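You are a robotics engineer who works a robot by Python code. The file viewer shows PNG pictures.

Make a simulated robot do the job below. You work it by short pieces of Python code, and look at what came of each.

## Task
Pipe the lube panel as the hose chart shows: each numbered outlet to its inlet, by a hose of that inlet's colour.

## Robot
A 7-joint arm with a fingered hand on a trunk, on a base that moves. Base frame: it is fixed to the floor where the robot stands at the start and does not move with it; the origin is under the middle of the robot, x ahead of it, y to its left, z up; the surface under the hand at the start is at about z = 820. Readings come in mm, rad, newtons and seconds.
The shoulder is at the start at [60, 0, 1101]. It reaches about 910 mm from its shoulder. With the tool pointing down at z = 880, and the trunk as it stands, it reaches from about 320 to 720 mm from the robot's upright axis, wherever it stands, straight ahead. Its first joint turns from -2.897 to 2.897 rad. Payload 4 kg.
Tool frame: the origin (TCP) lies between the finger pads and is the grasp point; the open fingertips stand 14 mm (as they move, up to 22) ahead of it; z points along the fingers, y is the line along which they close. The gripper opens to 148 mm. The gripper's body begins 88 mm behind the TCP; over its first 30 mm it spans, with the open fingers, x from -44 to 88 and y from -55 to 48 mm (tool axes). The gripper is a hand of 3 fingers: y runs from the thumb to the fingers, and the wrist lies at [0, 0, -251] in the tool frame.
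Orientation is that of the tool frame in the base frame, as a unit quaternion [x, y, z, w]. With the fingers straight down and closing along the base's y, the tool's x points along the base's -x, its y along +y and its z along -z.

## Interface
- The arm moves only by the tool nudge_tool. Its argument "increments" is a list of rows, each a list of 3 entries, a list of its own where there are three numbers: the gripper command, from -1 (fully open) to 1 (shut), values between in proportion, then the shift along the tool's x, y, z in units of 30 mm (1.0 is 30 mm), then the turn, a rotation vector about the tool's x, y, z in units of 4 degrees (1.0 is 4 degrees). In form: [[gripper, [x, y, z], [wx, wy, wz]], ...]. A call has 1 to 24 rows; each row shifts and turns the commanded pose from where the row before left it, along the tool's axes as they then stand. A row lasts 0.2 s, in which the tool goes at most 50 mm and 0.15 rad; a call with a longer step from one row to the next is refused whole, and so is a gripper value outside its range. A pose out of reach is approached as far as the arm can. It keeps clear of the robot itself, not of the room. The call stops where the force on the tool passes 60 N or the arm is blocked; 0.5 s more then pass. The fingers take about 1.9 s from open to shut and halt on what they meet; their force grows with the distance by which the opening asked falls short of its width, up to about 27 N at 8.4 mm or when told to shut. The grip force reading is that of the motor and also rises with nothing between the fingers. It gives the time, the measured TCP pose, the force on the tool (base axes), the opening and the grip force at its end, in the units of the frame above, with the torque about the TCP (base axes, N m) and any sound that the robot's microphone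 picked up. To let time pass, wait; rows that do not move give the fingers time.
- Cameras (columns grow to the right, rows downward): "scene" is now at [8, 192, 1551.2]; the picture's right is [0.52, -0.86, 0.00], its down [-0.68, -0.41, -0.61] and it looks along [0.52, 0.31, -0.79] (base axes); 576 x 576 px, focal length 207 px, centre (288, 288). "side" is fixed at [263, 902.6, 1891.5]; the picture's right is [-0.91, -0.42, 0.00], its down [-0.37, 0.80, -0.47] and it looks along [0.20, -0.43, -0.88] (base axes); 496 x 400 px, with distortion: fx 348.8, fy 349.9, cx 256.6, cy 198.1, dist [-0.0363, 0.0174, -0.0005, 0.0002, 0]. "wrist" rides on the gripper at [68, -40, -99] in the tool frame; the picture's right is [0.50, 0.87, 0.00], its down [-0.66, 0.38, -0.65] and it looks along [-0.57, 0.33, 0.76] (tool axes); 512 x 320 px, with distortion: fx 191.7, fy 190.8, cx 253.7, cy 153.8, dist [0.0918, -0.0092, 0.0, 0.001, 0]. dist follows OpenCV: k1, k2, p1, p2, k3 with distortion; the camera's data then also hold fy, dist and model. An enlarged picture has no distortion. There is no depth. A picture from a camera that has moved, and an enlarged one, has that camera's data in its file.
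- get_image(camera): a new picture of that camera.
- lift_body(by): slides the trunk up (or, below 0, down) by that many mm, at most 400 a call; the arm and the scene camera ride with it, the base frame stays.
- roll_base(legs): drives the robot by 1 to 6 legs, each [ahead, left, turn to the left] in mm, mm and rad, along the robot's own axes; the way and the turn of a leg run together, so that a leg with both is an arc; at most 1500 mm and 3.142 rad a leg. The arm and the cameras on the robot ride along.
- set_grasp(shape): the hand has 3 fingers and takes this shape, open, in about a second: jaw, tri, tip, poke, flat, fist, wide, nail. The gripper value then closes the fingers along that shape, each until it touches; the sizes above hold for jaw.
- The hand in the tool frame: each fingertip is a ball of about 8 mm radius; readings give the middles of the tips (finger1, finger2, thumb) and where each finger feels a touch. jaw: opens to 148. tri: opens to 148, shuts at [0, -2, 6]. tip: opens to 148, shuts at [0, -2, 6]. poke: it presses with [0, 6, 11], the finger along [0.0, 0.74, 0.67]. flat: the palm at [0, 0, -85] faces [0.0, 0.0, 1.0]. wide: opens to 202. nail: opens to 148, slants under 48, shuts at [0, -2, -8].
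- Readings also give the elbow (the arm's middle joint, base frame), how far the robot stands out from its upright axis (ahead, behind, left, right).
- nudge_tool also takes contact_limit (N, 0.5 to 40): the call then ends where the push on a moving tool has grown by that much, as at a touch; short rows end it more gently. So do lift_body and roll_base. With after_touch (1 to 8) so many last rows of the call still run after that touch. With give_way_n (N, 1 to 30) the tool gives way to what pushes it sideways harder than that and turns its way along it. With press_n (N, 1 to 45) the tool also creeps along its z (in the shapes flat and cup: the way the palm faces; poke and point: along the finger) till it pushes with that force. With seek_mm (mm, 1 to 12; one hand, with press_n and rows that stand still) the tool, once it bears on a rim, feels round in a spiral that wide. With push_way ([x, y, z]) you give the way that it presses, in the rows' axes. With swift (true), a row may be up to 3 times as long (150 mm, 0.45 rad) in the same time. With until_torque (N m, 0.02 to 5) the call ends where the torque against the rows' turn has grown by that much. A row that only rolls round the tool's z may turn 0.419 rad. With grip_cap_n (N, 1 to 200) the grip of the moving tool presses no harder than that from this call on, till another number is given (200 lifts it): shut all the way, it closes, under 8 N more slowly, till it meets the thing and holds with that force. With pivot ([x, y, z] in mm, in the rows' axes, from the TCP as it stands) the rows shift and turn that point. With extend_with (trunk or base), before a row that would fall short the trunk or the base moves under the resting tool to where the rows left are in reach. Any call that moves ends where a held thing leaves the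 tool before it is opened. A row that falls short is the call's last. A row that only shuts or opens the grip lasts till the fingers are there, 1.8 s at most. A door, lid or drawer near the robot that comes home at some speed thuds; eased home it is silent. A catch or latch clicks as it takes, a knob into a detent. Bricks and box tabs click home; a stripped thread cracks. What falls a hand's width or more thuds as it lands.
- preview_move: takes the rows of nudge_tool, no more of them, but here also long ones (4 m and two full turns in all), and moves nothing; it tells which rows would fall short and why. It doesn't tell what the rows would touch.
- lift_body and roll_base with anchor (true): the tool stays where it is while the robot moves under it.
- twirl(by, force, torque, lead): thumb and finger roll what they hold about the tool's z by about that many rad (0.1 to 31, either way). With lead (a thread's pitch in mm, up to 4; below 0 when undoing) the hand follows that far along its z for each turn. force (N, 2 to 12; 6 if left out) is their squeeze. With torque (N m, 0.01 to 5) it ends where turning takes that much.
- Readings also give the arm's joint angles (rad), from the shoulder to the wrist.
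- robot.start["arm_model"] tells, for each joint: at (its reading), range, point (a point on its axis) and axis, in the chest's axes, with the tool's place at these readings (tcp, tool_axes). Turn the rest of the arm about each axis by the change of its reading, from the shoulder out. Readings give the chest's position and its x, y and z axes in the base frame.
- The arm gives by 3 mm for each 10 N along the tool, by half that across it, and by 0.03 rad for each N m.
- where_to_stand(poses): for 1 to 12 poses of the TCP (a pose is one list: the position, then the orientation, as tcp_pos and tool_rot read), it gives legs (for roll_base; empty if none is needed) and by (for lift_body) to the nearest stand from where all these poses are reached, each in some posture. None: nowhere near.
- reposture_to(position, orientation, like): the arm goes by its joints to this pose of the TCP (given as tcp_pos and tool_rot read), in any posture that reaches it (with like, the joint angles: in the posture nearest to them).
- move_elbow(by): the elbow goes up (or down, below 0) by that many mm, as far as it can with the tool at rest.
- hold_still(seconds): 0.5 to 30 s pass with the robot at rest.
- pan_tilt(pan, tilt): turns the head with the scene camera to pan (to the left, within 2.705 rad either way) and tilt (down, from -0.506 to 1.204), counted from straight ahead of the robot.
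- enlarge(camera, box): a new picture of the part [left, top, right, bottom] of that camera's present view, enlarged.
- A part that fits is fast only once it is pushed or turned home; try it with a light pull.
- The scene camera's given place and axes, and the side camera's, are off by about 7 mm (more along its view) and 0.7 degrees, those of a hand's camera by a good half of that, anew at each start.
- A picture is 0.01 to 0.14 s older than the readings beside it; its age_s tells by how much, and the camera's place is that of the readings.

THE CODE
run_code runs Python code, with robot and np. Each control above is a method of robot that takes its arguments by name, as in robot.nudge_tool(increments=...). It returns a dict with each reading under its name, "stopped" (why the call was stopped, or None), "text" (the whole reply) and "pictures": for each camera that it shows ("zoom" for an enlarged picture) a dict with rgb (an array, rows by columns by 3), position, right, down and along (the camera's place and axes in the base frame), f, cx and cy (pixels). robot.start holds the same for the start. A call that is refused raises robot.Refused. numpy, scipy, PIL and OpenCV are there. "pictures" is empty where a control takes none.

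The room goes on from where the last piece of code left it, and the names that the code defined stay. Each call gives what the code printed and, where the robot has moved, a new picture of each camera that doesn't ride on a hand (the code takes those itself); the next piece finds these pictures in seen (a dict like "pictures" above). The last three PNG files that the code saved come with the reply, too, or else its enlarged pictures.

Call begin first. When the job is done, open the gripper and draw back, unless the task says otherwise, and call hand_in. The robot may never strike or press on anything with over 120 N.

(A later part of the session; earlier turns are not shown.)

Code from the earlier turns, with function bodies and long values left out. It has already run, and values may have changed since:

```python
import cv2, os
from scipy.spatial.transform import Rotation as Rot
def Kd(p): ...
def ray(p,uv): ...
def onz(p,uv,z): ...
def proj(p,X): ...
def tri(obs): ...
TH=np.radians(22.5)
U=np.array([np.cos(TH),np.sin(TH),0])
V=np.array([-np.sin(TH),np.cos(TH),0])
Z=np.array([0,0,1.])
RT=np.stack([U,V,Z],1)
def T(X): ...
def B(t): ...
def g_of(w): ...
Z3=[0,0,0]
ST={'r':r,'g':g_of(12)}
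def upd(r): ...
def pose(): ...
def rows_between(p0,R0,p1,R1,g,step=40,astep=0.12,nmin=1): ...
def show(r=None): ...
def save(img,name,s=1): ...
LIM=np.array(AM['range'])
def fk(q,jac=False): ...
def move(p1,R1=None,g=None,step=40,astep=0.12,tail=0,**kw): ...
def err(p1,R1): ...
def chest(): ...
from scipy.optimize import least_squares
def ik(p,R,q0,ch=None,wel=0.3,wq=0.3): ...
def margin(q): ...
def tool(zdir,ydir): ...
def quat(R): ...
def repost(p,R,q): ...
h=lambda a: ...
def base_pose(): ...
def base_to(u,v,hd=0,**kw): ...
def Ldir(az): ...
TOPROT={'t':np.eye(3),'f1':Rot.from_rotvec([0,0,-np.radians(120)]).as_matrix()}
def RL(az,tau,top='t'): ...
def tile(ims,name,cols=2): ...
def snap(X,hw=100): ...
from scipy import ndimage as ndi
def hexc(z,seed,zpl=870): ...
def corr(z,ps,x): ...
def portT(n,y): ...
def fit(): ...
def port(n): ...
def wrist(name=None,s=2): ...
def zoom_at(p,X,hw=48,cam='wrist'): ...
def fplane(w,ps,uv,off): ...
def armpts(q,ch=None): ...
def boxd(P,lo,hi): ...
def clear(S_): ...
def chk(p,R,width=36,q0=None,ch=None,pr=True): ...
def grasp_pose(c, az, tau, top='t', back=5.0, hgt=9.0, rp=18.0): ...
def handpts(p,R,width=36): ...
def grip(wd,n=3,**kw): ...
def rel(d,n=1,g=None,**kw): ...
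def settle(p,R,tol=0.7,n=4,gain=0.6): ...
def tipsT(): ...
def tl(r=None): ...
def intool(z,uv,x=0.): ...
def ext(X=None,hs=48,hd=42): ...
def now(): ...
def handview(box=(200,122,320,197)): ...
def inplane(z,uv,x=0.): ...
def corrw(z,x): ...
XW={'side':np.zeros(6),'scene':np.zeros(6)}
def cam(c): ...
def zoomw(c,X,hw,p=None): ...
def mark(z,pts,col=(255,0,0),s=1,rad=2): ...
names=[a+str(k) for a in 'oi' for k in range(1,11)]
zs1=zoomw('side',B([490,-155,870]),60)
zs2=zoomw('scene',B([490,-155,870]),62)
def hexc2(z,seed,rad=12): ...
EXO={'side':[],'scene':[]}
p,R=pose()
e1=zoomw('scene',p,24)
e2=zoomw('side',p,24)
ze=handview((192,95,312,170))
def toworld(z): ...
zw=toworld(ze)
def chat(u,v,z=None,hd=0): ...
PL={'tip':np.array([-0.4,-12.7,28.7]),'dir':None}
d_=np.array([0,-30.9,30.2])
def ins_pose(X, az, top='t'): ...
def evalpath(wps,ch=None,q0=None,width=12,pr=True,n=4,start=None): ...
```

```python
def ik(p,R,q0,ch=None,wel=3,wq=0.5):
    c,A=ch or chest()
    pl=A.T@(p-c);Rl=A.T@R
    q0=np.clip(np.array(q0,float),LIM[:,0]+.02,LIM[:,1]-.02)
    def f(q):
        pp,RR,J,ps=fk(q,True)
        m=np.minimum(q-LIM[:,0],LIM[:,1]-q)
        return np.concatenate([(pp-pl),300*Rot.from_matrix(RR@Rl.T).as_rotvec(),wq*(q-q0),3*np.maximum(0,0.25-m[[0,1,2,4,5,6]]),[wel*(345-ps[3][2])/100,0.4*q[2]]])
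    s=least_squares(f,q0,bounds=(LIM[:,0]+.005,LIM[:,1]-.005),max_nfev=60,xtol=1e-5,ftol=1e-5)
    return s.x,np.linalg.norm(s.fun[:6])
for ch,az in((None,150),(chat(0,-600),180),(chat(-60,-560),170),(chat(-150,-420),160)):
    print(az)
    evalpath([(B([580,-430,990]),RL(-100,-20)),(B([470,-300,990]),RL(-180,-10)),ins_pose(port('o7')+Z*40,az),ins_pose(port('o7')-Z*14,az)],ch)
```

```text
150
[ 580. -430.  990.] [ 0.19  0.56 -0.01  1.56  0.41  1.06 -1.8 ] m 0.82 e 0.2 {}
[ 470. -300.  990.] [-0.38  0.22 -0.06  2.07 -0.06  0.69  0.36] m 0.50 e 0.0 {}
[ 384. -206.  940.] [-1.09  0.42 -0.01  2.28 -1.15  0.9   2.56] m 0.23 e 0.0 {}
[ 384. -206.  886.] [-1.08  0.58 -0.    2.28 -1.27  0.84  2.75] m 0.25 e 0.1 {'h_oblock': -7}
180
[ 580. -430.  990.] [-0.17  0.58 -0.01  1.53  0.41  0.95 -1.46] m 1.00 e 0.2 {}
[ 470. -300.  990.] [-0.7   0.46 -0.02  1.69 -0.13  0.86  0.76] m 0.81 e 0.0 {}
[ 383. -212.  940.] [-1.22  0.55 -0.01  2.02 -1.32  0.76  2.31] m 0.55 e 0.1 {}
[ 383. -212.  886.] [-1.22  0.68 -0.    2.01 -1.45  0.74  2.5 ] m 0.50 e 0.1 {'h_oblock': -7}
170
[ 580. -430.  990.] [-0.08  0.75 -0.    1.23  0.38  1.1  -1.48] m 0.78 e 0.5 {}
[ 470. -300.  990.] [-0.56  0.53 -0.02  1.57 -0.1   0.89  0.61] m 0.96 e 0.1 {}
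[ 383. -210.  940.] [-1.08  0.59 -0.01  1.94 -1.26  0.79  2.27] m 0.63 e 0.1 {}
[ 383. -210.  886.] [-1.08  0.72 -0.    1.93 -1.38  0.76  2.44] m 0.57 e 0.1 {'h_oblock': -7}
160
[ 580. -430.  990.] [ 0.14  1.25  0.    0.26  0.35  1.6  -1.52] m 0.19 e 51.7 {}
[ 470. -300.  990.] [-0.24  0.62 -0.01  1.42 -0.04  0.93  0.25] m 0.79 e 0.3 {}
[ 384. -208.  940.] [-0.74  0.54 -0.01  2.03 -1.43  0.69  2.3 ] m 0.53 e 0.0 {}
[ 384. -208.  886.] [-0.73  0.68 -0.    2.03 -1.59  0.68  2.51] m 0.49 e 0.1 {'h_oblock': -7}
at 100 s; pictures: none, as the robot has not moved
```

```python
move(B([590,-440,990]),RL(-100,-20),step=25,astep=.1);show()
base_to(-10,-600,anchor=True);show()
move(B([470,-300,1000]),RL(-180,-10),step=25,astep=.1);show()
p1,R1=ins_pose(port('o7')+Z*40,180)
move(p1,R1,step=25,astep=.1);show();tl();print(err(p1,R1))
upd(robot.pan_tilt(pan=0.5,tilt=0.9))
e1=zoomw('scene',B([520,-150,870]),70);e2=zoomw('side',B([560,-150,870]),75);ze=handview((192,95,312,170))
tile([e1,e2,ze],'z.png')
```

```text
t 101.4 T [ 590.52 -441.17  991.4 ] F(T) [ 0.2  1.  -0.5] w 6.1 ff 27.4 stop None q [0.276, 0.602, 0.096, 1.492, 0.337, 1.084, -1.756]
base (array([  -9.13, -601.38, 1100.  ]), np.float64(0.23137463998991417)) None [221.1, -558.0, 0.393]
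t 105.8 T [ 591.39 -440.12  991.7 ] F(T) [-0.52 -0.22 -0.7 ] w 6.1 ff 26.9 stop None q [-0.042, 0.646, 0.147, 1.422, 0.295, 0.988, -1.393]
t 109.4 T [ 467.57 -297.69  998.7 ] F(T) [-0.19  0.84 -0.8 ] w 6.1 ff 27.1 stop None q [-0.918, 0.492, -0.321, 1.639, 0.054, 0.895, 0.616]
t 111.2 T [ 385.15 -211.06  941.8 ] F(T) [ 0.28 -0.11 -0.7 ] w 6.1 ff 26.8 stop None q [-1.923, 0.803, -0.944, 2.005, -0.414, 0.318, 1.635]
  tips [[10.9, 4.2, 4.7], [-11.4, 3.9, 4.9], [0.1, 0.1, 1.3]] touch [[5.7, 6.0, 11.5], [-6.4, 6.4, 10.4], [0.1, 1.9, 6.8]] []
(array([2.5, 1.1, 1.5]), np.float64(0.5))
at 113 s; pictures: scene, side, z.png
```

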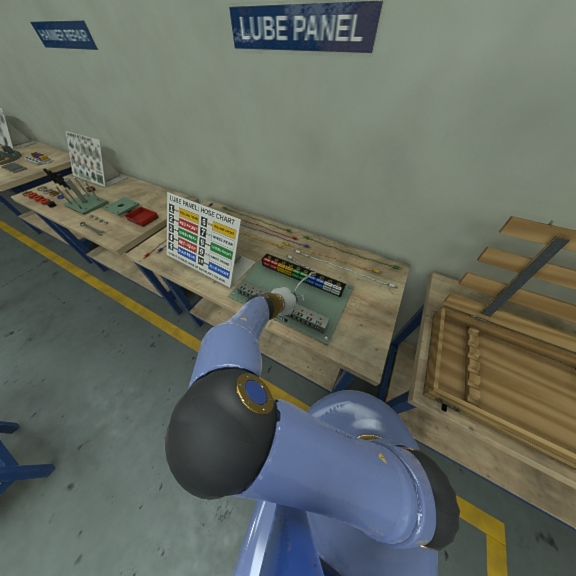

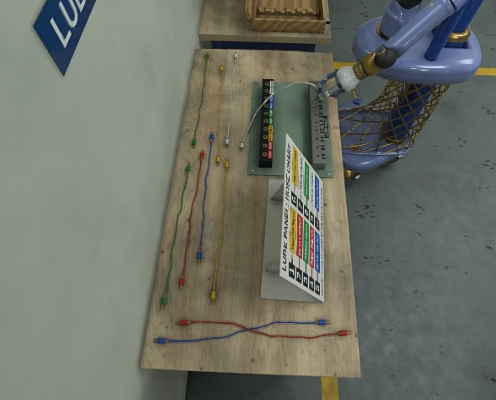

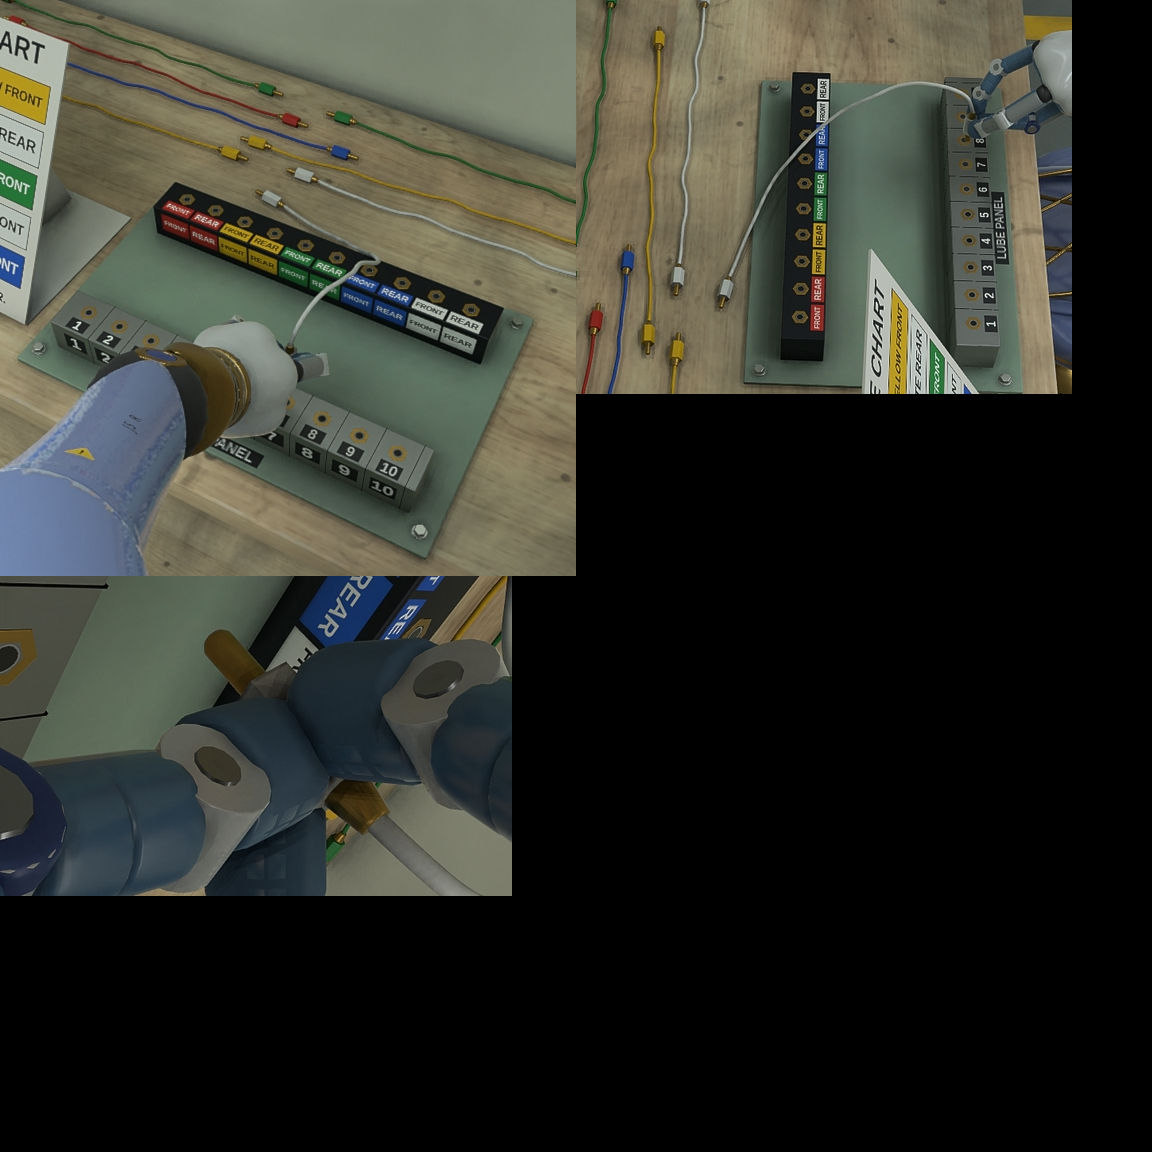

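```python
def tipw():
    p,R=pose();return p+R@PL['tip']
def portview(n,box=(182,72,292,141)):
    z=toworld(handview(box));c=port(n)
    ring=[c+3.2*Ldir(a) for a in range(0,360,30)]
    im=mark(z,ring,s=2,rad=2);zz=dict(z)
    for X,col in((tipw(),(0,255,0)),(np.array([*tipw()[:2],c[2]]),(0,255,255))):
        uv=(proj(z,X)[0]+.5)*2-.5;cv2.circle(im,(int(uv[0]),int(uv[1])),3,col,-1)
    return z,im
p1,R1=ins_pose(port('o7')+Z*3,180)
move(p1+Z*6,R1,step=12);move(p1,R1,step=3);print(settle(p1,R1,tol=.5));now();show();print(T(tipw()-port('o7')))
z,im=portview('o7');save(im,'a.png')
e2=zoomw('side',port('o7')+Z*15,16);save(mark(e2,[port('o7'),tipw()],s=2),'b.png')
```

```text
(array([ 0.4, -0.7,  0.7]), np.float64(0.3))
t 116.8 T [ 382.27 -211.49  903.5 ] F(T) [-0.21 -0.24 -0.1 ] w 6.1 ff 27.0 stop None q [-1.908, 0.904, -0.915, 2.0, -0.38, 0.258, 1.672]
[-0.35  0.62  3.18]
at 117 s; pictures: scene, side, a.png, b.png
```

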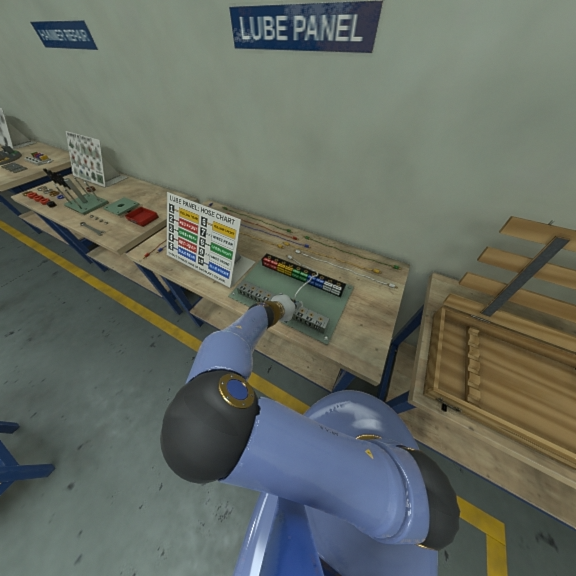

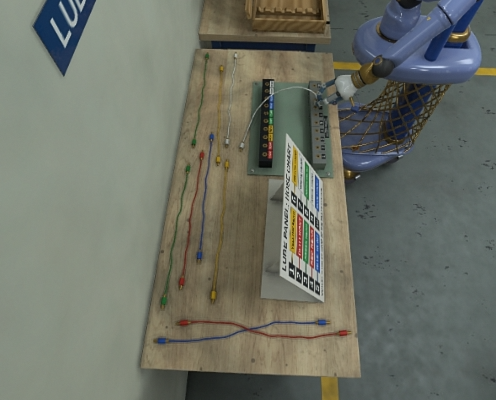

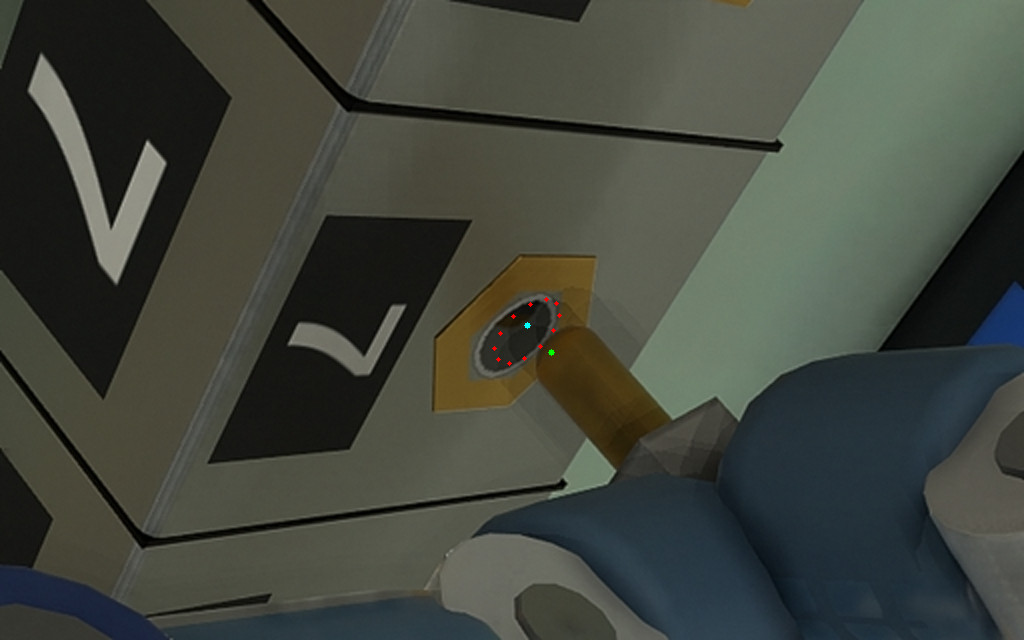

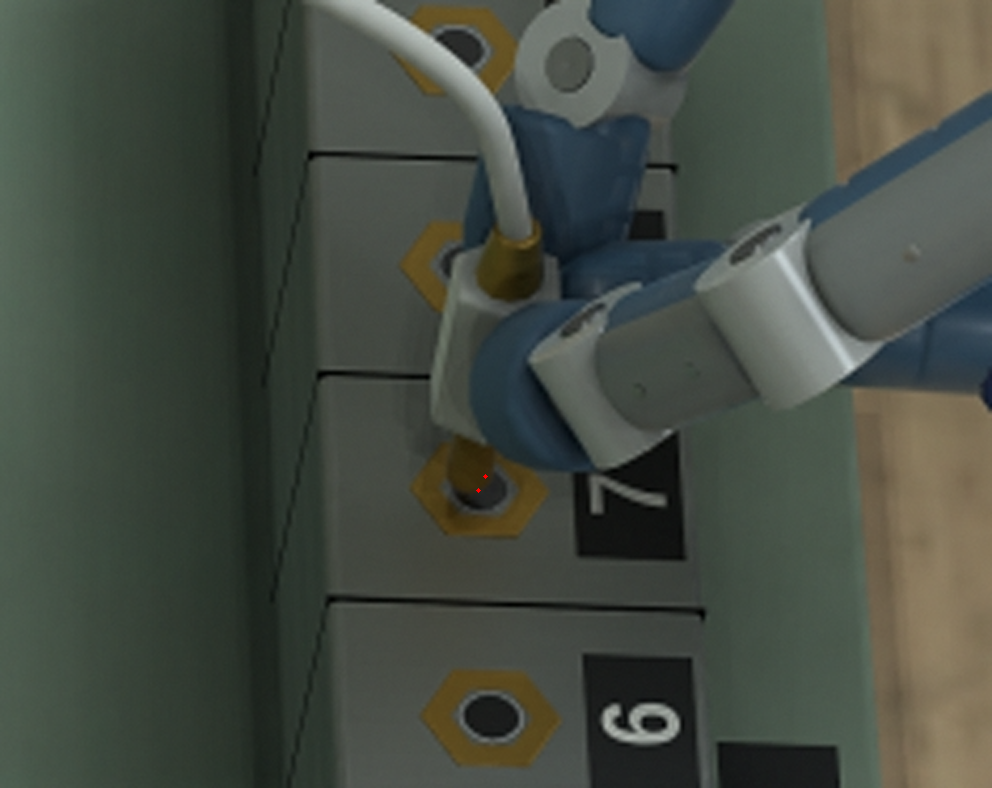

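```python
rel(-U*1.6);now();print(T(tipw()-port('o7')))
r=rel(-Z*12,8,contact_limit=5);show();tl();print(T(tipw()-port('o7')))
now();show()
z,im=portview('o7');save(im,'a.png')
e2=zoomw('side',port('o7')+Z*15,16);save(mark(e2,[port('o7'),tipw()],s=2),'b.png')
```

```text
[-1.19  0.43  3.48]
t 119.7 T [ 379.85 -211.57  893.5 ] F(T) [ 0.75 -1.07  3.5 ] w 6.0 ff 26.5 stop None q [-1.913, 0.937, -0.909, 2.002, -0.367, 0.243, 1.689]
  tips [[11.5, 4.8, 4.7], [-10.8, 5.2, 4.8], [0.5, 1.3, 0.8]] touch [[6.7, 6.8, 10.9], [-5.8, 6.9, 11.2], None] []
[-2.68  0.52 -6.79]
t 120.2 T [ 379.85 -211.57  893.5 ] F(T) [ 1.08 -1.31  2.5 ] w 6.0 ff 26.9 stop None q [-1.915, 0.937, -0.911, 2.002, -0.367, 0.243, 1.689]
at 120 s; pictures: scene, side, a.png, b.png
```

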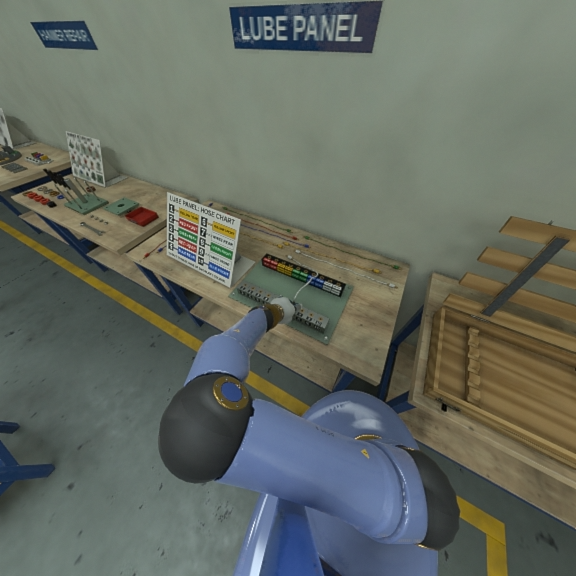

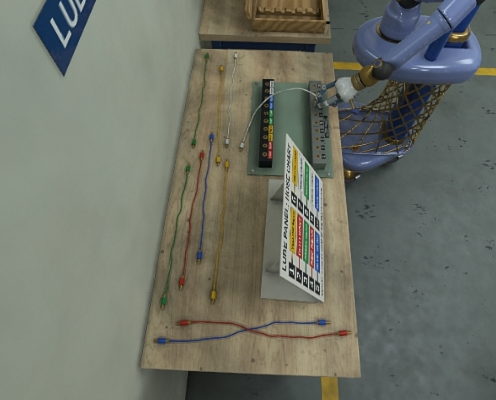

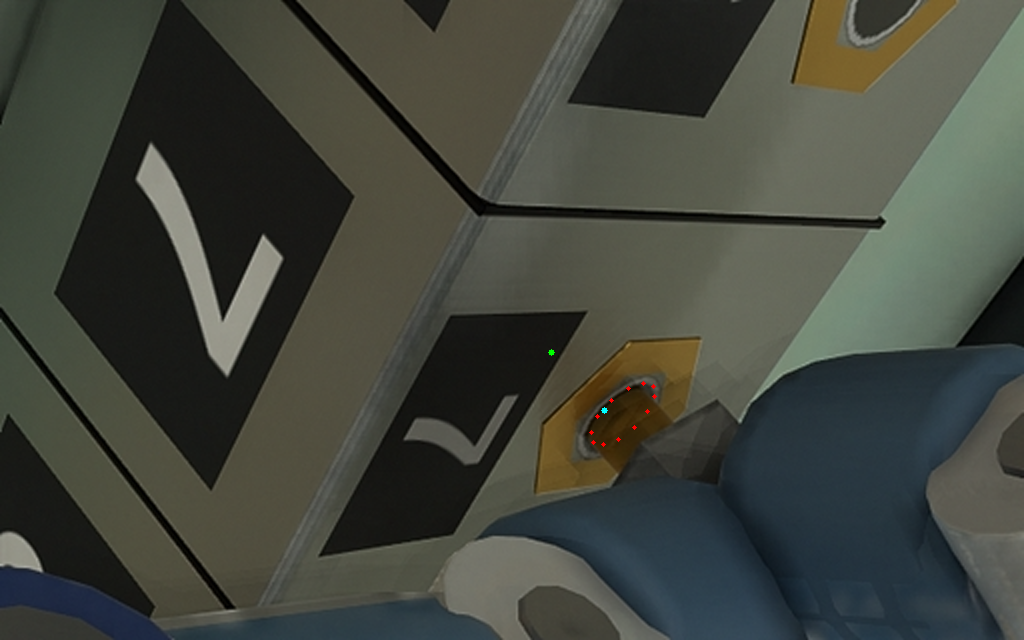

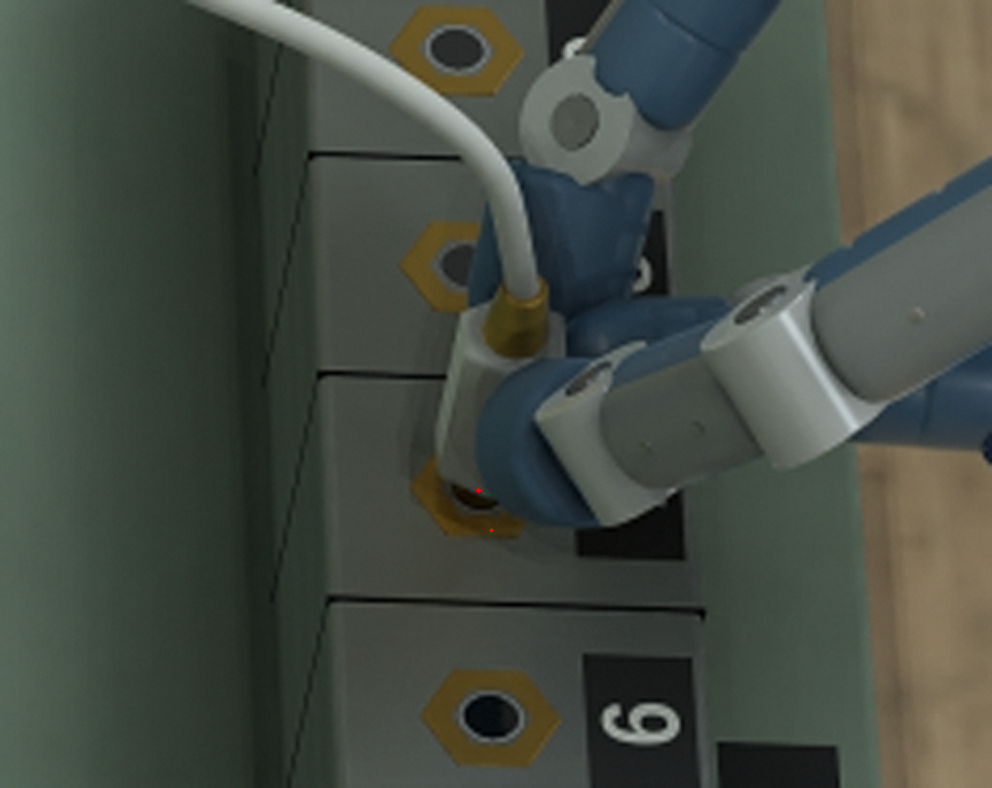

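```python
KN={'stopped','text','time','tcp_pos','tool_rot','ft_force','moment','grip_width','finger_force','shape','fingertips','joint angles','elbow','trunk travel left (down, up)','robot x, y, heading','stands out','chest position','chest axes','head pan, tilt','pictures','touch','mean force',"joints allow a turn about the tool's z of"}
def extra(r): return {k:v for k,v in r.items() if k not in KN}
for i in range(8):
    r=rel(-Z*1.5,1);F=T(r['ft_force'])
    print(T(tipw()-port('o7')),F,r['moment'],r['finger_force'],r['stopped'],extra(r))
    if F[2]>16 or extra(r): break
now();show();tl()
z,im=portview('o7');save(im,'a.png')
e2=zoomw('side',port('o7')+Z*15,16);save(mark(e2,[port('o7'),tipw()],s=2),'b.png')
```

```text
[-3.02  0.4  -7.97] [1.34 0.1  4.8 ] [0.04, -0.1, 0.01] 26.8 None {}
[-2.3  -0.99 -8.87] [1.21 0.04 7.8 ] [0.07, -0.12, -0.01] 26.9 None {}
[ -3.29   0.29 -10.27] [ 1.44 -0.7   9.3 ] [0.06, -0.15, -0.01] 27.1 None {}
[ -3.81  -0.53 -11.55] [ 1.05  0.43 10.2 ] [0.1, -0.18, 0.0] 27.2 None {}
[ -2.62   0.19 -13.36] [1.43 0.06 8.8 ] [0.06, -0.11, -0.03] 27.0 None {'heard': 'snap'}
t 123.1 T [ 379.7  -211.94  886.9 ] F(T) [ 1.84 -1.3   8.3 ] w 6.0 ff 26.9 stop None q [-1.916, 0.958, -0.909, 2.002, -0.358, 0.229, 1.7]
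  tips [[9.6, 5.4, 4.4], [-9.9, 4.6, 4.8], [0.2, 2.0, -0.2]] touch [[6.2, 7.2, 11.0], [-6.1, 8.0, 11.4], None] []
at 123 s; pictures: scene, side, a.png, b.png
```

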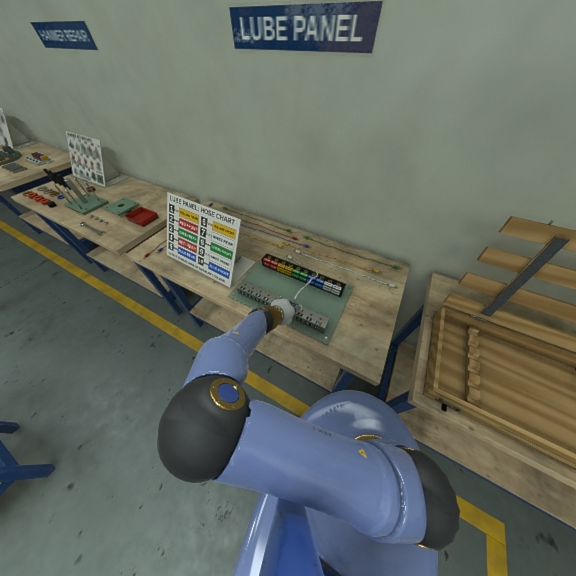

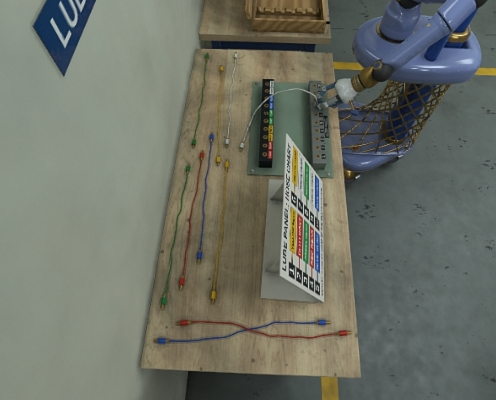

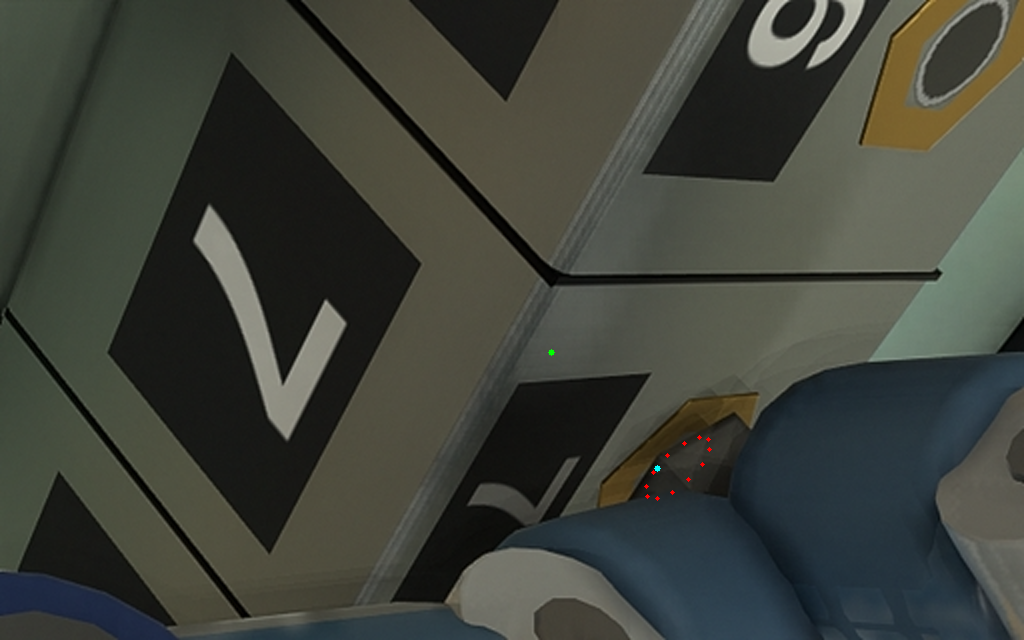

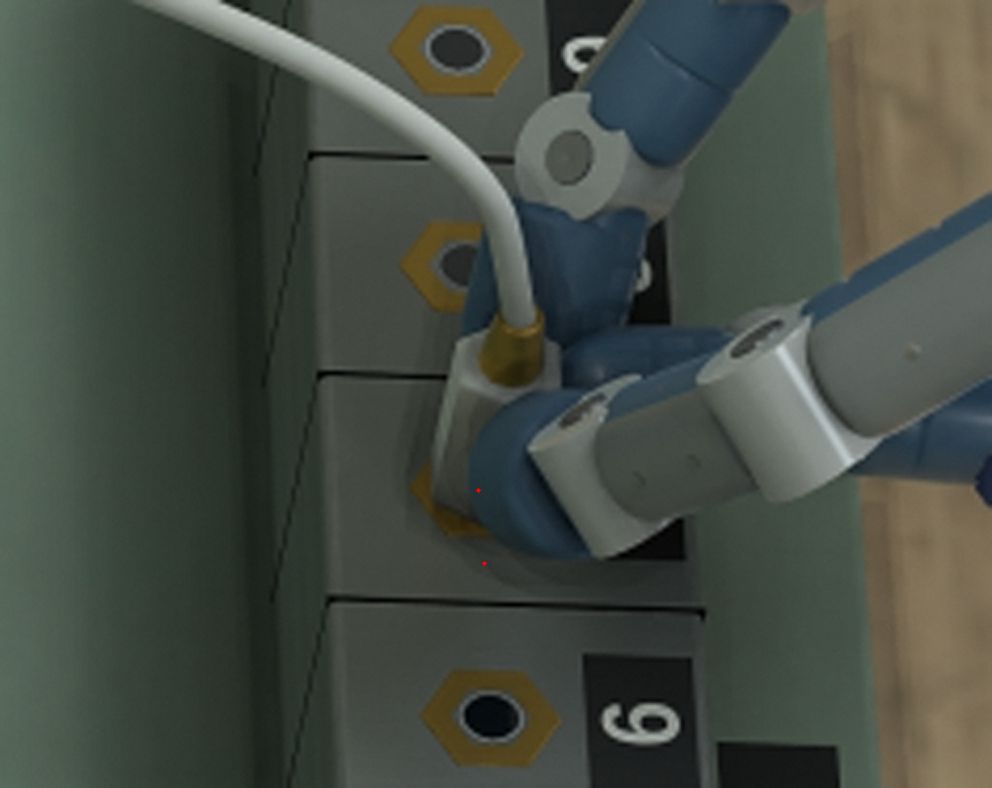

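```python
def st(r): print(T(tipw()-PN),T(r['ft_force']),r['finger_force'],r['grip_width'],r['stopped'],extra(r))
PN=port('o7')
for i in range(2):
    r=rel(-Z*1.5,1);st(r)
    if T(r['ft_force'])[2]>14: break
for i in range(8):
    r=rel(Z*1.5,1);st(r)
    if T(r['ft_force'])[2]<-3.5: break
rel(-Z*1.2,1)
L=Ldir(180);p,R=pose()
rows=[[g_of(13),(R.T@(Z*2)/30).tolist(),Z3],[g_of(13),(R.T@(Z*4+L*4)/30).tolist(),Z3],[g_of(13),(R.T@(Z*4+L*6)/30).tolist(),Z3]]
ST['g']=g_of(13);r=upd(robot.nudge_tool(increments=rows));st(r);tl()
r=rel(Z*25+L*25,3);st(r)
z,im=portview('o7',(130,40,330,165));save(z['rgb'],'a.png',2)
e2=zoomw('side',port('o7')+Z*15,16);save(e2['rgb'],'b.png',2)
```

```text
[ -2.65   0.18 -13.45] [ 1.12 -0.68  9.2 ] 26.7 6.0 None {}
[ -2.97  -0.33 -14.55] [ 1.7 -0.6  9.3] 26.6 6.0 None {}
[ -2.95  -0.33 -14.46] [-0.46 -2.41  7.1 ] 26.6 6.0 None {}
[ -2.93  -0.35 -14.39] [ 1.16 -0.59  3.4 ] 26.9 6.0 None {}
[ -2.79  -0.37 -14.12] [ 1.72 -0.28 -1.2 ] 27.0 6.1 None {}
[ -3.8   -1.04 -14.75] [ 0.16 -0.93 -4.7 ] 26.5 6.2 None {}
[-14.18   0.5   -4.93] [ 0.7 -0.4  0.3] 0.2 13.4 None {}
  tips [[11.6, 6.8, 4.9], [-13.6, 7.7, 5.6], [-0.3, -14.9, 5.9]] touch None []
[-38.24  -0.9   21.27] [-0.39 -0.16 -0.2 ] 0.1 13.5 None {}
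at 129 s; pictures: scene, side, a.png, b.png
```

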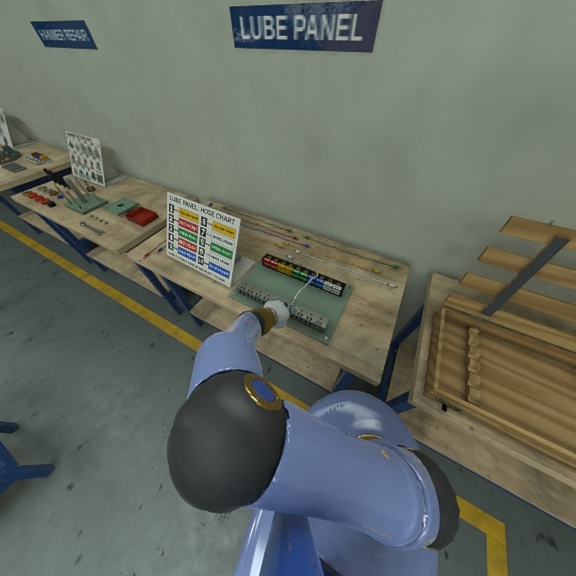

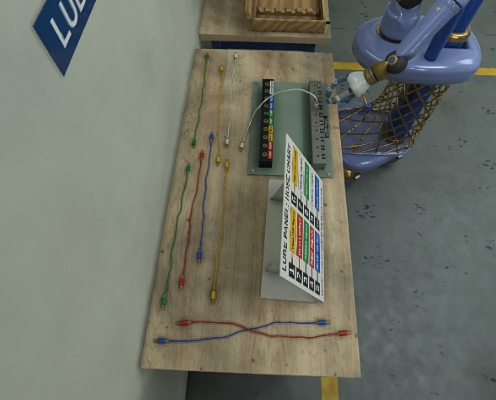

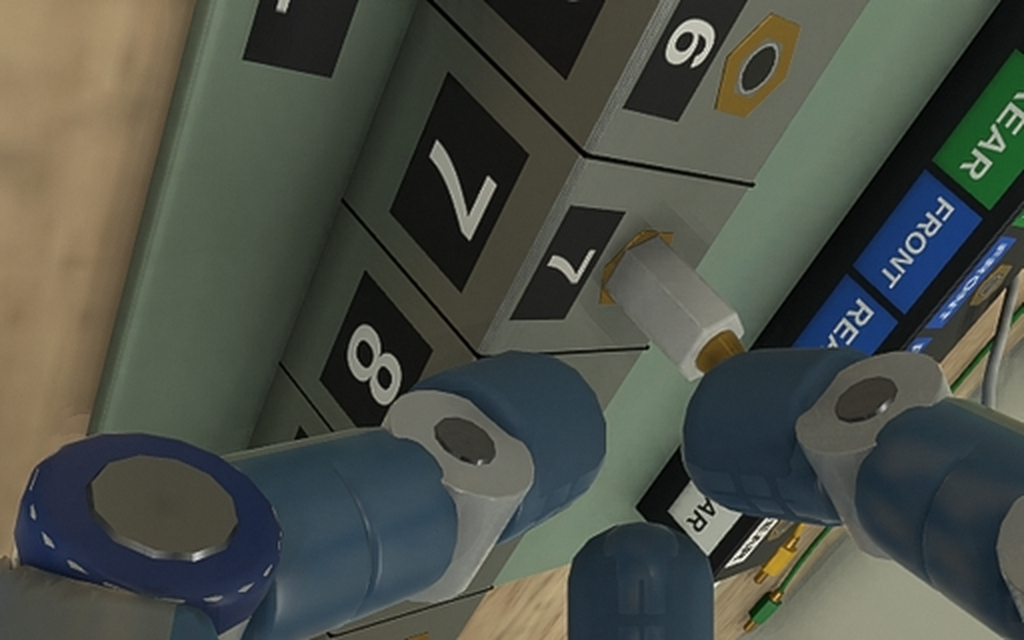

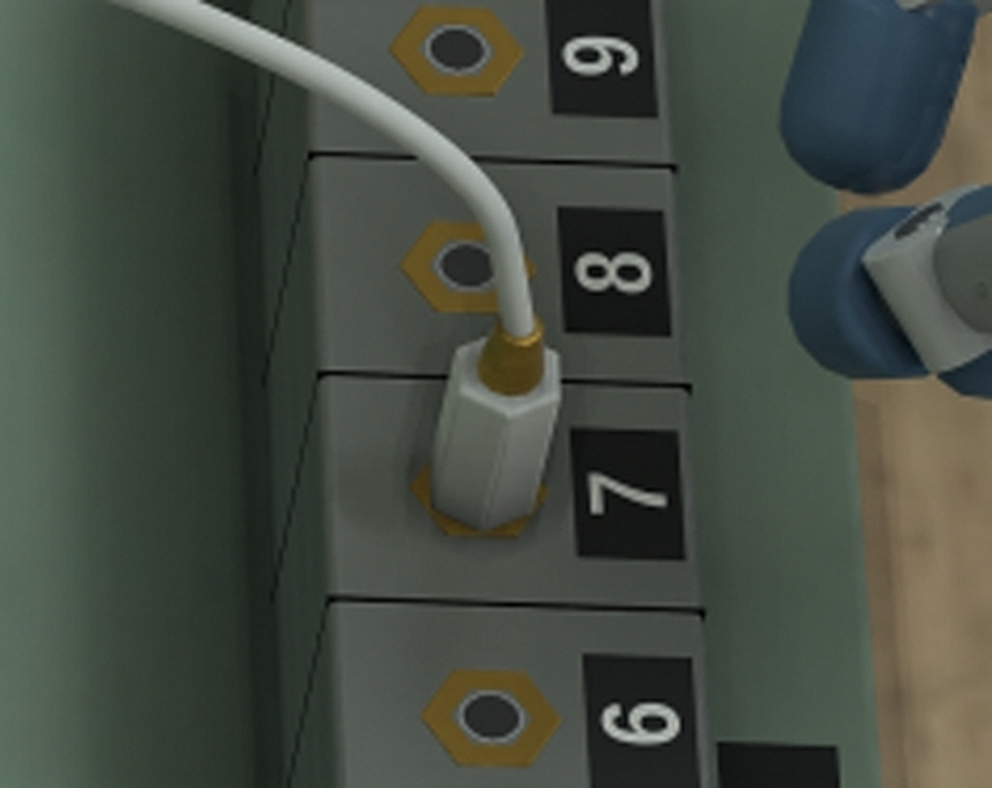

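```python
zc_=corrw(zs1,XW['side'])
for nm,uv,z_ in [('ib',(252,58),871),('ib',(348,62),871),('ib',(331,735),871),('ib',(223,730),871),('ob',(637,72),871),('ob',(731,74),871),('ob',(775,750),871),('ob',(667,747),871),('pl',(175,80),826),('pl',(778,100),826),('pl',(135,780),826),('chart',(450,505),1088)]:
    print(nm,T(onz(zc_,h(uv),z_)))
sd=cam('side')
for uv in [(196,49),(333,53),(361,377),(141,369)]: print(T(onz(sd,uv,821)))
def topview(u0,u1,v0,v1,z=828,res=1.0,c='side',name='top.png',grid=50):
    # rectified view: up = +u, left = +v
    p=cam(c);cs=proj(p,[B([a,b,z]) for a in(u0,u1) for b in(v0,v1)])
    Hh,Ww=p['rgb'].shape[:2]
    box=[max(0,int(cs[:,0].min())-2),max(0,int(cs[:,1].min())-2),min(Ww,int(cs[:,0].max())+3),min(Hh,int(cs[:,1].max())+3)]
    zz=corrw(robot.enlarge(camera=c,box=box)['pictures']['zoom'],XW[c])
    return rectify(zz,u0,u1,v0,v1,z,res,name,grid)
def rectify(zz,u0,u1,v0,v1,z=828,res=1.0,name='top.png',grid=50):
    us=np.arange(u1,u0,-res);vs=np.arange(v1,v0,-res);UU,VV=np.meshgrid(us,vs,indexing='ij')
    P=np.stack([UU,VV,np.full_like(UU,z)],-1).reshape(-1,3)@RT.T-zz['position']
    x=P@zz['right']/(P@zz['along']);y=P@zz['down']/(P@zz['along'])
    if 'dist' in zz:
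        k=zz['dist'];r2=x*x+y*y;f_=1+k[0]*r2+k[1]*r2*r2;x,y=x*f_+2*k[2]*x*y+k[3]*(r2+2*x*x),y*f_+k[2]*(r2+2*y*y)+2*k[3]*x*y
    mx=(x*zz['f']+zz['cx']).reshape(UU.shape).astype(np.float32);my=(y*zz.get('fy',zz['f'])+zz['cy']).reshape(UU.shape).astype(np.float32)
    im=cv2.remap(zz['rgb'],mx,my,cv2.INTER_CUBIC);raw=im.copy();ov=im.copy()
    for a in range(int(np.ceil(u0/grid)*grid),int(u1),grid):
        y_=int(round((u1-a)/res));cv2.line(ov,(0,y_),(im.shape[1],y_),(0,255,255),1);cv2.putText(im,str(a),(2,y_-2),0,.4,(255,0,255),1)
    for a in range(int(np.ceil(v0/grid)*grid),int(v1),grid):
        x_=int(round((v1-a)/res));cv2.line(ov,(x_,0),(x_,im.shape[0]),(0,255,255),1);cv2.putText(im,str(a),(x_+2,12),0,.4,(255,0,255),1)
    im=cv2.addWeighted(im,.8,ov,.2,0)
    if name: save(im,name)
    return im,raw
_=topview(560,920,-300,150,res=.5)
```

```text
ib [ 605.52 -354.91  871.  ]
ib [ 557.8  -354.32  871.  ]
ib [556.28  45.47 871.  ]
ib [602.95  45.   871.  ]
ob [ 414.63 -353.95  871.  ]
ob [ 368.17 -354.69  871.  ]
ob [365.27  44.53 871.  ]
ob [411.64  45.09 871.  ]
pl [ 645.82 -385.01  826.  ]
pl [ 335.6 -384.9  826. ]
pl [642.14  43.42 826.  ]
chart [ 521.     90.32 1088.  ]
[ 914.92 -581.48  821.  ]
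[ 294.93 -583.08  821.  ]
[289.72 713.94 821.  ]
[905.13 722.18 821.  ]
at 129 s; pictures: top.png
```

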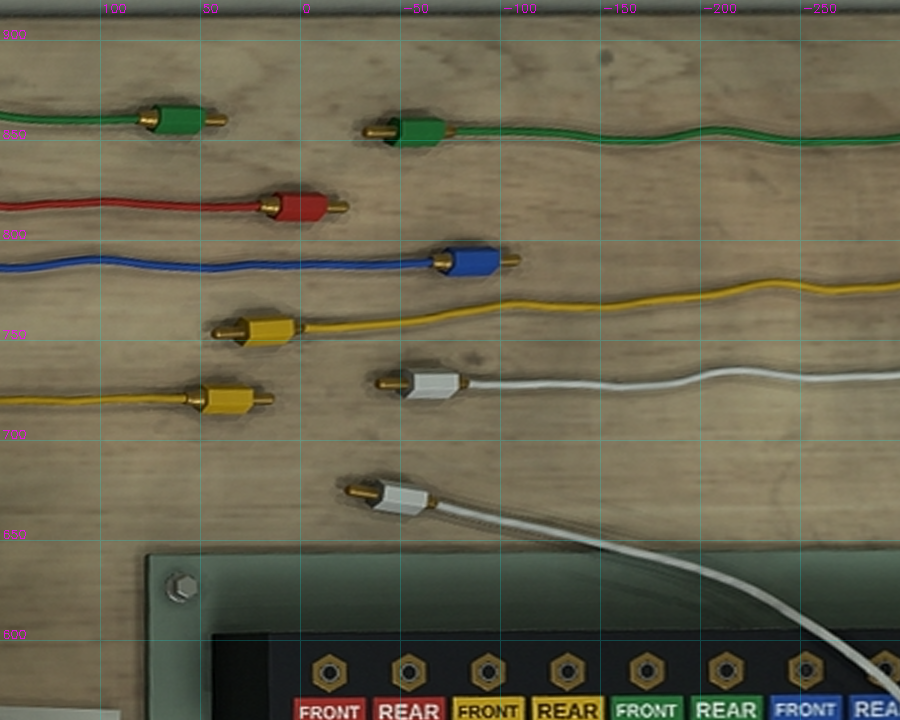

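```python
TZ=821.0
BOX={'table':([290,-585,700],[915,720,TZ]),'wall':([910,-2000,0],[1500,2000,3000]),'oblock':([365,-355,800],[415,46,871.2]),'iblock':([556,-355,800],[606,46,871.2]),'plate':([333,-386,800],[645,77,827.5]),'chartfoot':([370,88,800],[585,525,825])}
def handpts(p,R,width=36):
    rt=8+width/2;out=[]
    for ang in (30,150,270):
        e=np.array([np.cos(np.radians(ang)),np.sin(np.radians(ang)),0]);zz=np.array([0,0,1.])
        k=[(rt,6,8),(rt+13.5*min(1,(95-rt)/70),-12,9.5),(min(rt+32,rt*.3+49),-40,10.5),(39,-86,11)]
        for i in range(3):
            for f in ((0,.5) if i<2 else (0,.25,.5,.75,1)):
                a=np.array(k[i])*(1-f)+np.array(k[i+1])*f;out.append([*(e*a[0]+zz*a[1]),a[2]])
    for zz in(-100,-120,-140):
        for an in range(0,360,45): out.append([33*np.cos(np.radians(an)),33*np.sin(np.radians(an)),zz,15])
    for zz in (-165,-190,-220,-251): out.append([0,0,zz,38 if zz>-200 else 46])
    out+= [[74,-43,-106,20],[55,-32,-120,12],[65,-38,-140,12]]
    o=np.array(out);return np.hstack([o[:,:3]@R.T+p,o[:,3:]])
DONE=['o7']
_clear0=clear
def clear(S_):
    o=_clear0(S_);d=99
    for n in DONE:
        c=port(n);P=S_[:,:3];dz=np.maximum(0,P[:,2]-(c[2]+31))
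        d=min(d,(np.hypot(np.maximum(np.linalg.norm(P[:,:2]-c[:2],axis=1)-8,0),dz)-S_[:,3]).min())
    o['plugs']=float(d);return o
def best_ik(p,R,ch=None,nxt=None):
    c,A=ch or chest();wv=A.T@(p-R[:,2]*251-c)-[60,0,0];a=-np.arctan2(wv[1],wv[0]);out=[]
    for q7 in(-2,0,2):
        for q5 in (-.7,.7):
            q,e=ik(p,R,[a,.7,0,1.4,q5,1,q7],ch)
            if e<2: out.append((min(margin(q)[[0,1,2,4,5,6]].min(),.6)-.2*abs(q[2])-.1*abs(q[4])+(.3 if q[5]>0 else 0),q))
    if not out: return None
    return max(out,key=lambda x:x[0])[1]
def plug_from(tip,fer):
    tip=np.array(tip,float);fer=np.array(fer,float);d=(tip-fer)/np.linalg.norm(tip-fer)
    return (tip+fer)/2-d*3,np.degrees(np.arctan2(d[1],d[0]))
def plugpts(c,az,z=828):
    d=Ldir(az);X=B([c[0],c[1],z]);return [X+d*25,X+d*11,X-d*11,X-d*19]
c,az=plug_from((675,-22),(668,-68));print(c,az)
pg,Rg=grasp_pose(c,az+3,43,'f1',hgt=8.5)
ch=chat(5,-350);qg=best_ik(pg+Z*170,Rg,ch);print(qg)
q,_,_=evalpath([(pg+Z*30,Rg),(pg,Rg)],ch,qg,24,start=(pg+Z*170,Rg))
evalpath([(pg+Z*60,Rg),(B([660,-150,960]),RL(60,10,'f1')),(B([620,-290,970]),RL(-30,-20,'f1')),(B([585,-327,940]),RL(-75,-45,'f1'))],ch,q,start=(pg,Rg));
```

```text
[671.05 -47.97] 81.34745820888527
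[-0.21  0.91  0.01  1.03  0.82  1.09 -0.56]
[671. -50. 870.] [-0.22  1.12 -0.    1.08  0.94  0.93 -0.79] m 0.94 e 0.3 {'h_iblock': 8}
[671. -50. 840.] [-0.22  1.18 -0.    1.05  0.97  0.91 -0.83] m 0.88 e 0.4 {'h_iblock': 5, 'h_table': 0, 'h_plate': -3}
[671. -50. 900.] [-0.22  1.06 -0.    1.09  0.92  0.96 -0.75] m 0.91 e 0.3 {'h_iblock': 10, 'h_plate': 15}
[ 660. -150.  960.] [-0.28  0.87 -0.01  1.07  0.14  1.08  0.22] m 0.92 e 0.2 {}
[ 620. -290.  970.] [-0.03  1.02 -0.    0.78  0.18  1.64  1.58] m 0.37 e 0.4 {}
[ 585. -327.  940.] [ 0.26  0.95 -0.    1.21  0.67  1.47  1.86] m 0.39 e 0.3 {}
at 129 s; pictures: none, as the robot has not moved
```

```python
p,R=pose();move(p+Z*150-V*80,R);show()
base_to(5,-350);upd(robot.pan_tilt(pan=0.0,tilt=0.85))
pg,Rg=grasp_pose(c,89,43,'f1',hgt=8.5)
ph=pg+Z*220;qg=best_ik(ph,Rg)
ST['g']=g_of(40);grip(40,1)
repost(ph,Rg,qg);show()
move(pg+Z*35,Rg,step=30);print(settle(pg+Z*35,Rg,tol=1.5));now();show()
def tableview(c,az,name='a.png',hw=70):
    w=wrist();z=zoom_at(w,B([c[0],c[1],828]),hw);im=mark(z,plugpts(c,az),s=2,rad=3)
    if name: save(im,name)
    return z,im
_=tableview(c,az)
```

```text
t 130.5 T [ 345.45 -294.62 1070.9 ] F(T) [-0.09  0.58 -0.1 ] w 13.5 ff 0.0 stop None q [-1.932, 0.101, -0.761, 2.217, -1.014, 0.801, 1.909]
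base (array([   4.48, -355.8 , 1099.2 ]), np.float64(0.062130671852158086)) None [138.0, -327.0, 0.396]
t 138.0 T [ 670.71  -49.76 1060.5 ] F(T) [-0.32  0.78 -0.5 ] w 40.0 ff 0.1 stop None q [-0.199, 0.944, 0.042, 0.813, 0.733, 1.267, -0.471]
(array([ 0.1, -0.4,  0.2]), np.float64(0.1))
t 140.8 T [671.39 -51.01 875.3 ] F(T) [-0.39 -0.16 -0.7 ] w 40.0 ff 0.2 stop None q [-0.162, 1.173, 0.119, 0.953, 0.77, 0.988, -0.735]
at 141 s; pictures: scene, side, a.png
```

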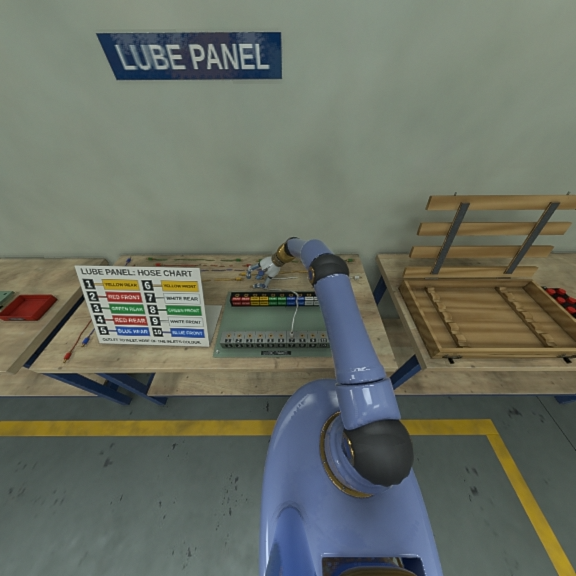

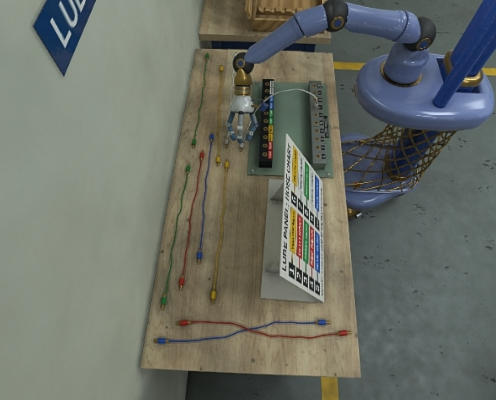

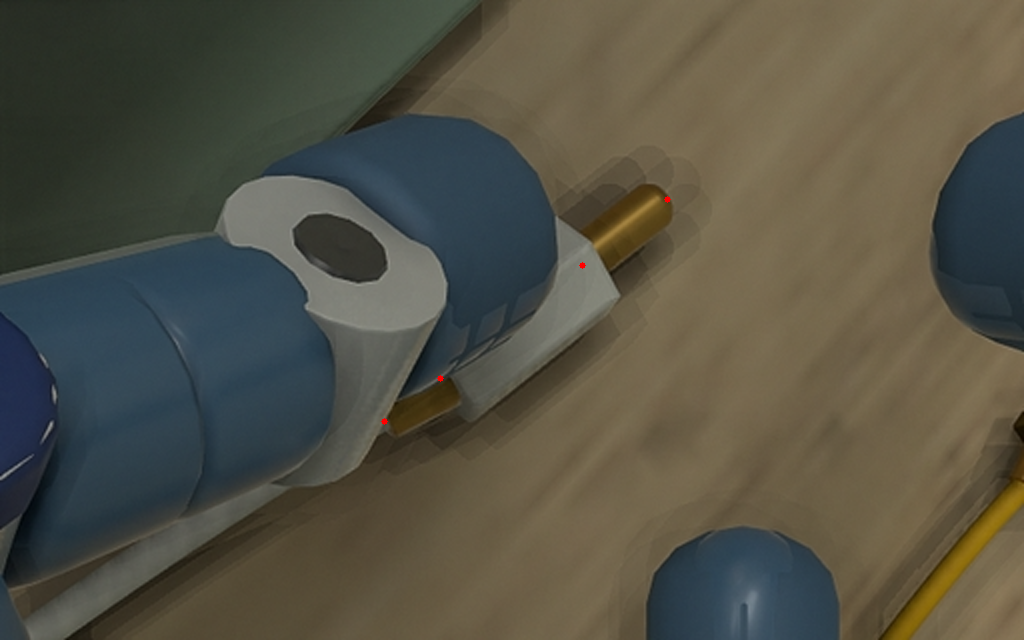

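```python
def touches():
    t=ST['r'].get('touch')
    if not t: return None
    p,R=pose();return [None if x is None else T(p+R@np.array(x)).round(1).tolist() for x in t]
def down_and_grip(pg,Rg,lift=40,shut=True):
    grip(28,2)
    p,R=pose();move(pg+Z*12,Rg,step=8);e=settle(pg+Z*8,Rg,tol=.8)
    r=rel(-Z*5,3,contact_limit=3)
    grip(22,2)
    r=rel(-Z*7,6,contact_limit=2.5)
    print('down',T(pose()[0]-pg),T(r['ft_force']),touches(),'tips z',tipsT()[:,2])
    if not shut: return
    grip(None,3);r=grip(None,3)
    r=rel(Z*8,3);r=rel(Z*(lift-8),4);r=grip(None,6)
    print('held: w',r['grip_width'],'ff',r['finger_force'],r['fingertips'],r.get('touch'),r['stopped'])
def TOP(top): return TOPROT[top]
def inhand(z,tip,fer,top):
    M=TOPROT[top].T   # columns: thumb-top frame axes in tool coordinates
    n=M[:,0];out=[]
    for uv in(tip,fer):
        o,v=ray(z,uv);out.append(o-v*(o@n)/(v@n))
    a,b=out;d=(a-b)/np.linalg.norm(a-b);dl=M.T@d
    print('tip',M.T@a,'len %.1f'%np.linalg.norm(a-b),'angle %.1f'%np.degrees(np.arctan2(dl[2],-dl[1])))
    return a,d
down_and_grip(pg,Rg)
ze=handview((196,95,316,170));save(ze['rgb'],'a.png',2)
```

```text
down [-0.21 -0.4   0.07] [-0.25 -0.87  2.  ] [None, None, [656.2, -50.9, 819.0]] tips z [847.64 828.76 829.42]
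held: w 10.2 ff 19.4 [[0.3, 0.2, 1.7], [-10.7, 6.9, 5.0], [-0.5, -9.9, 3.6]] [None, [-8.5, 3.7, 10.0], None] None
at 155 s; pictures: scene, side, a.png
```

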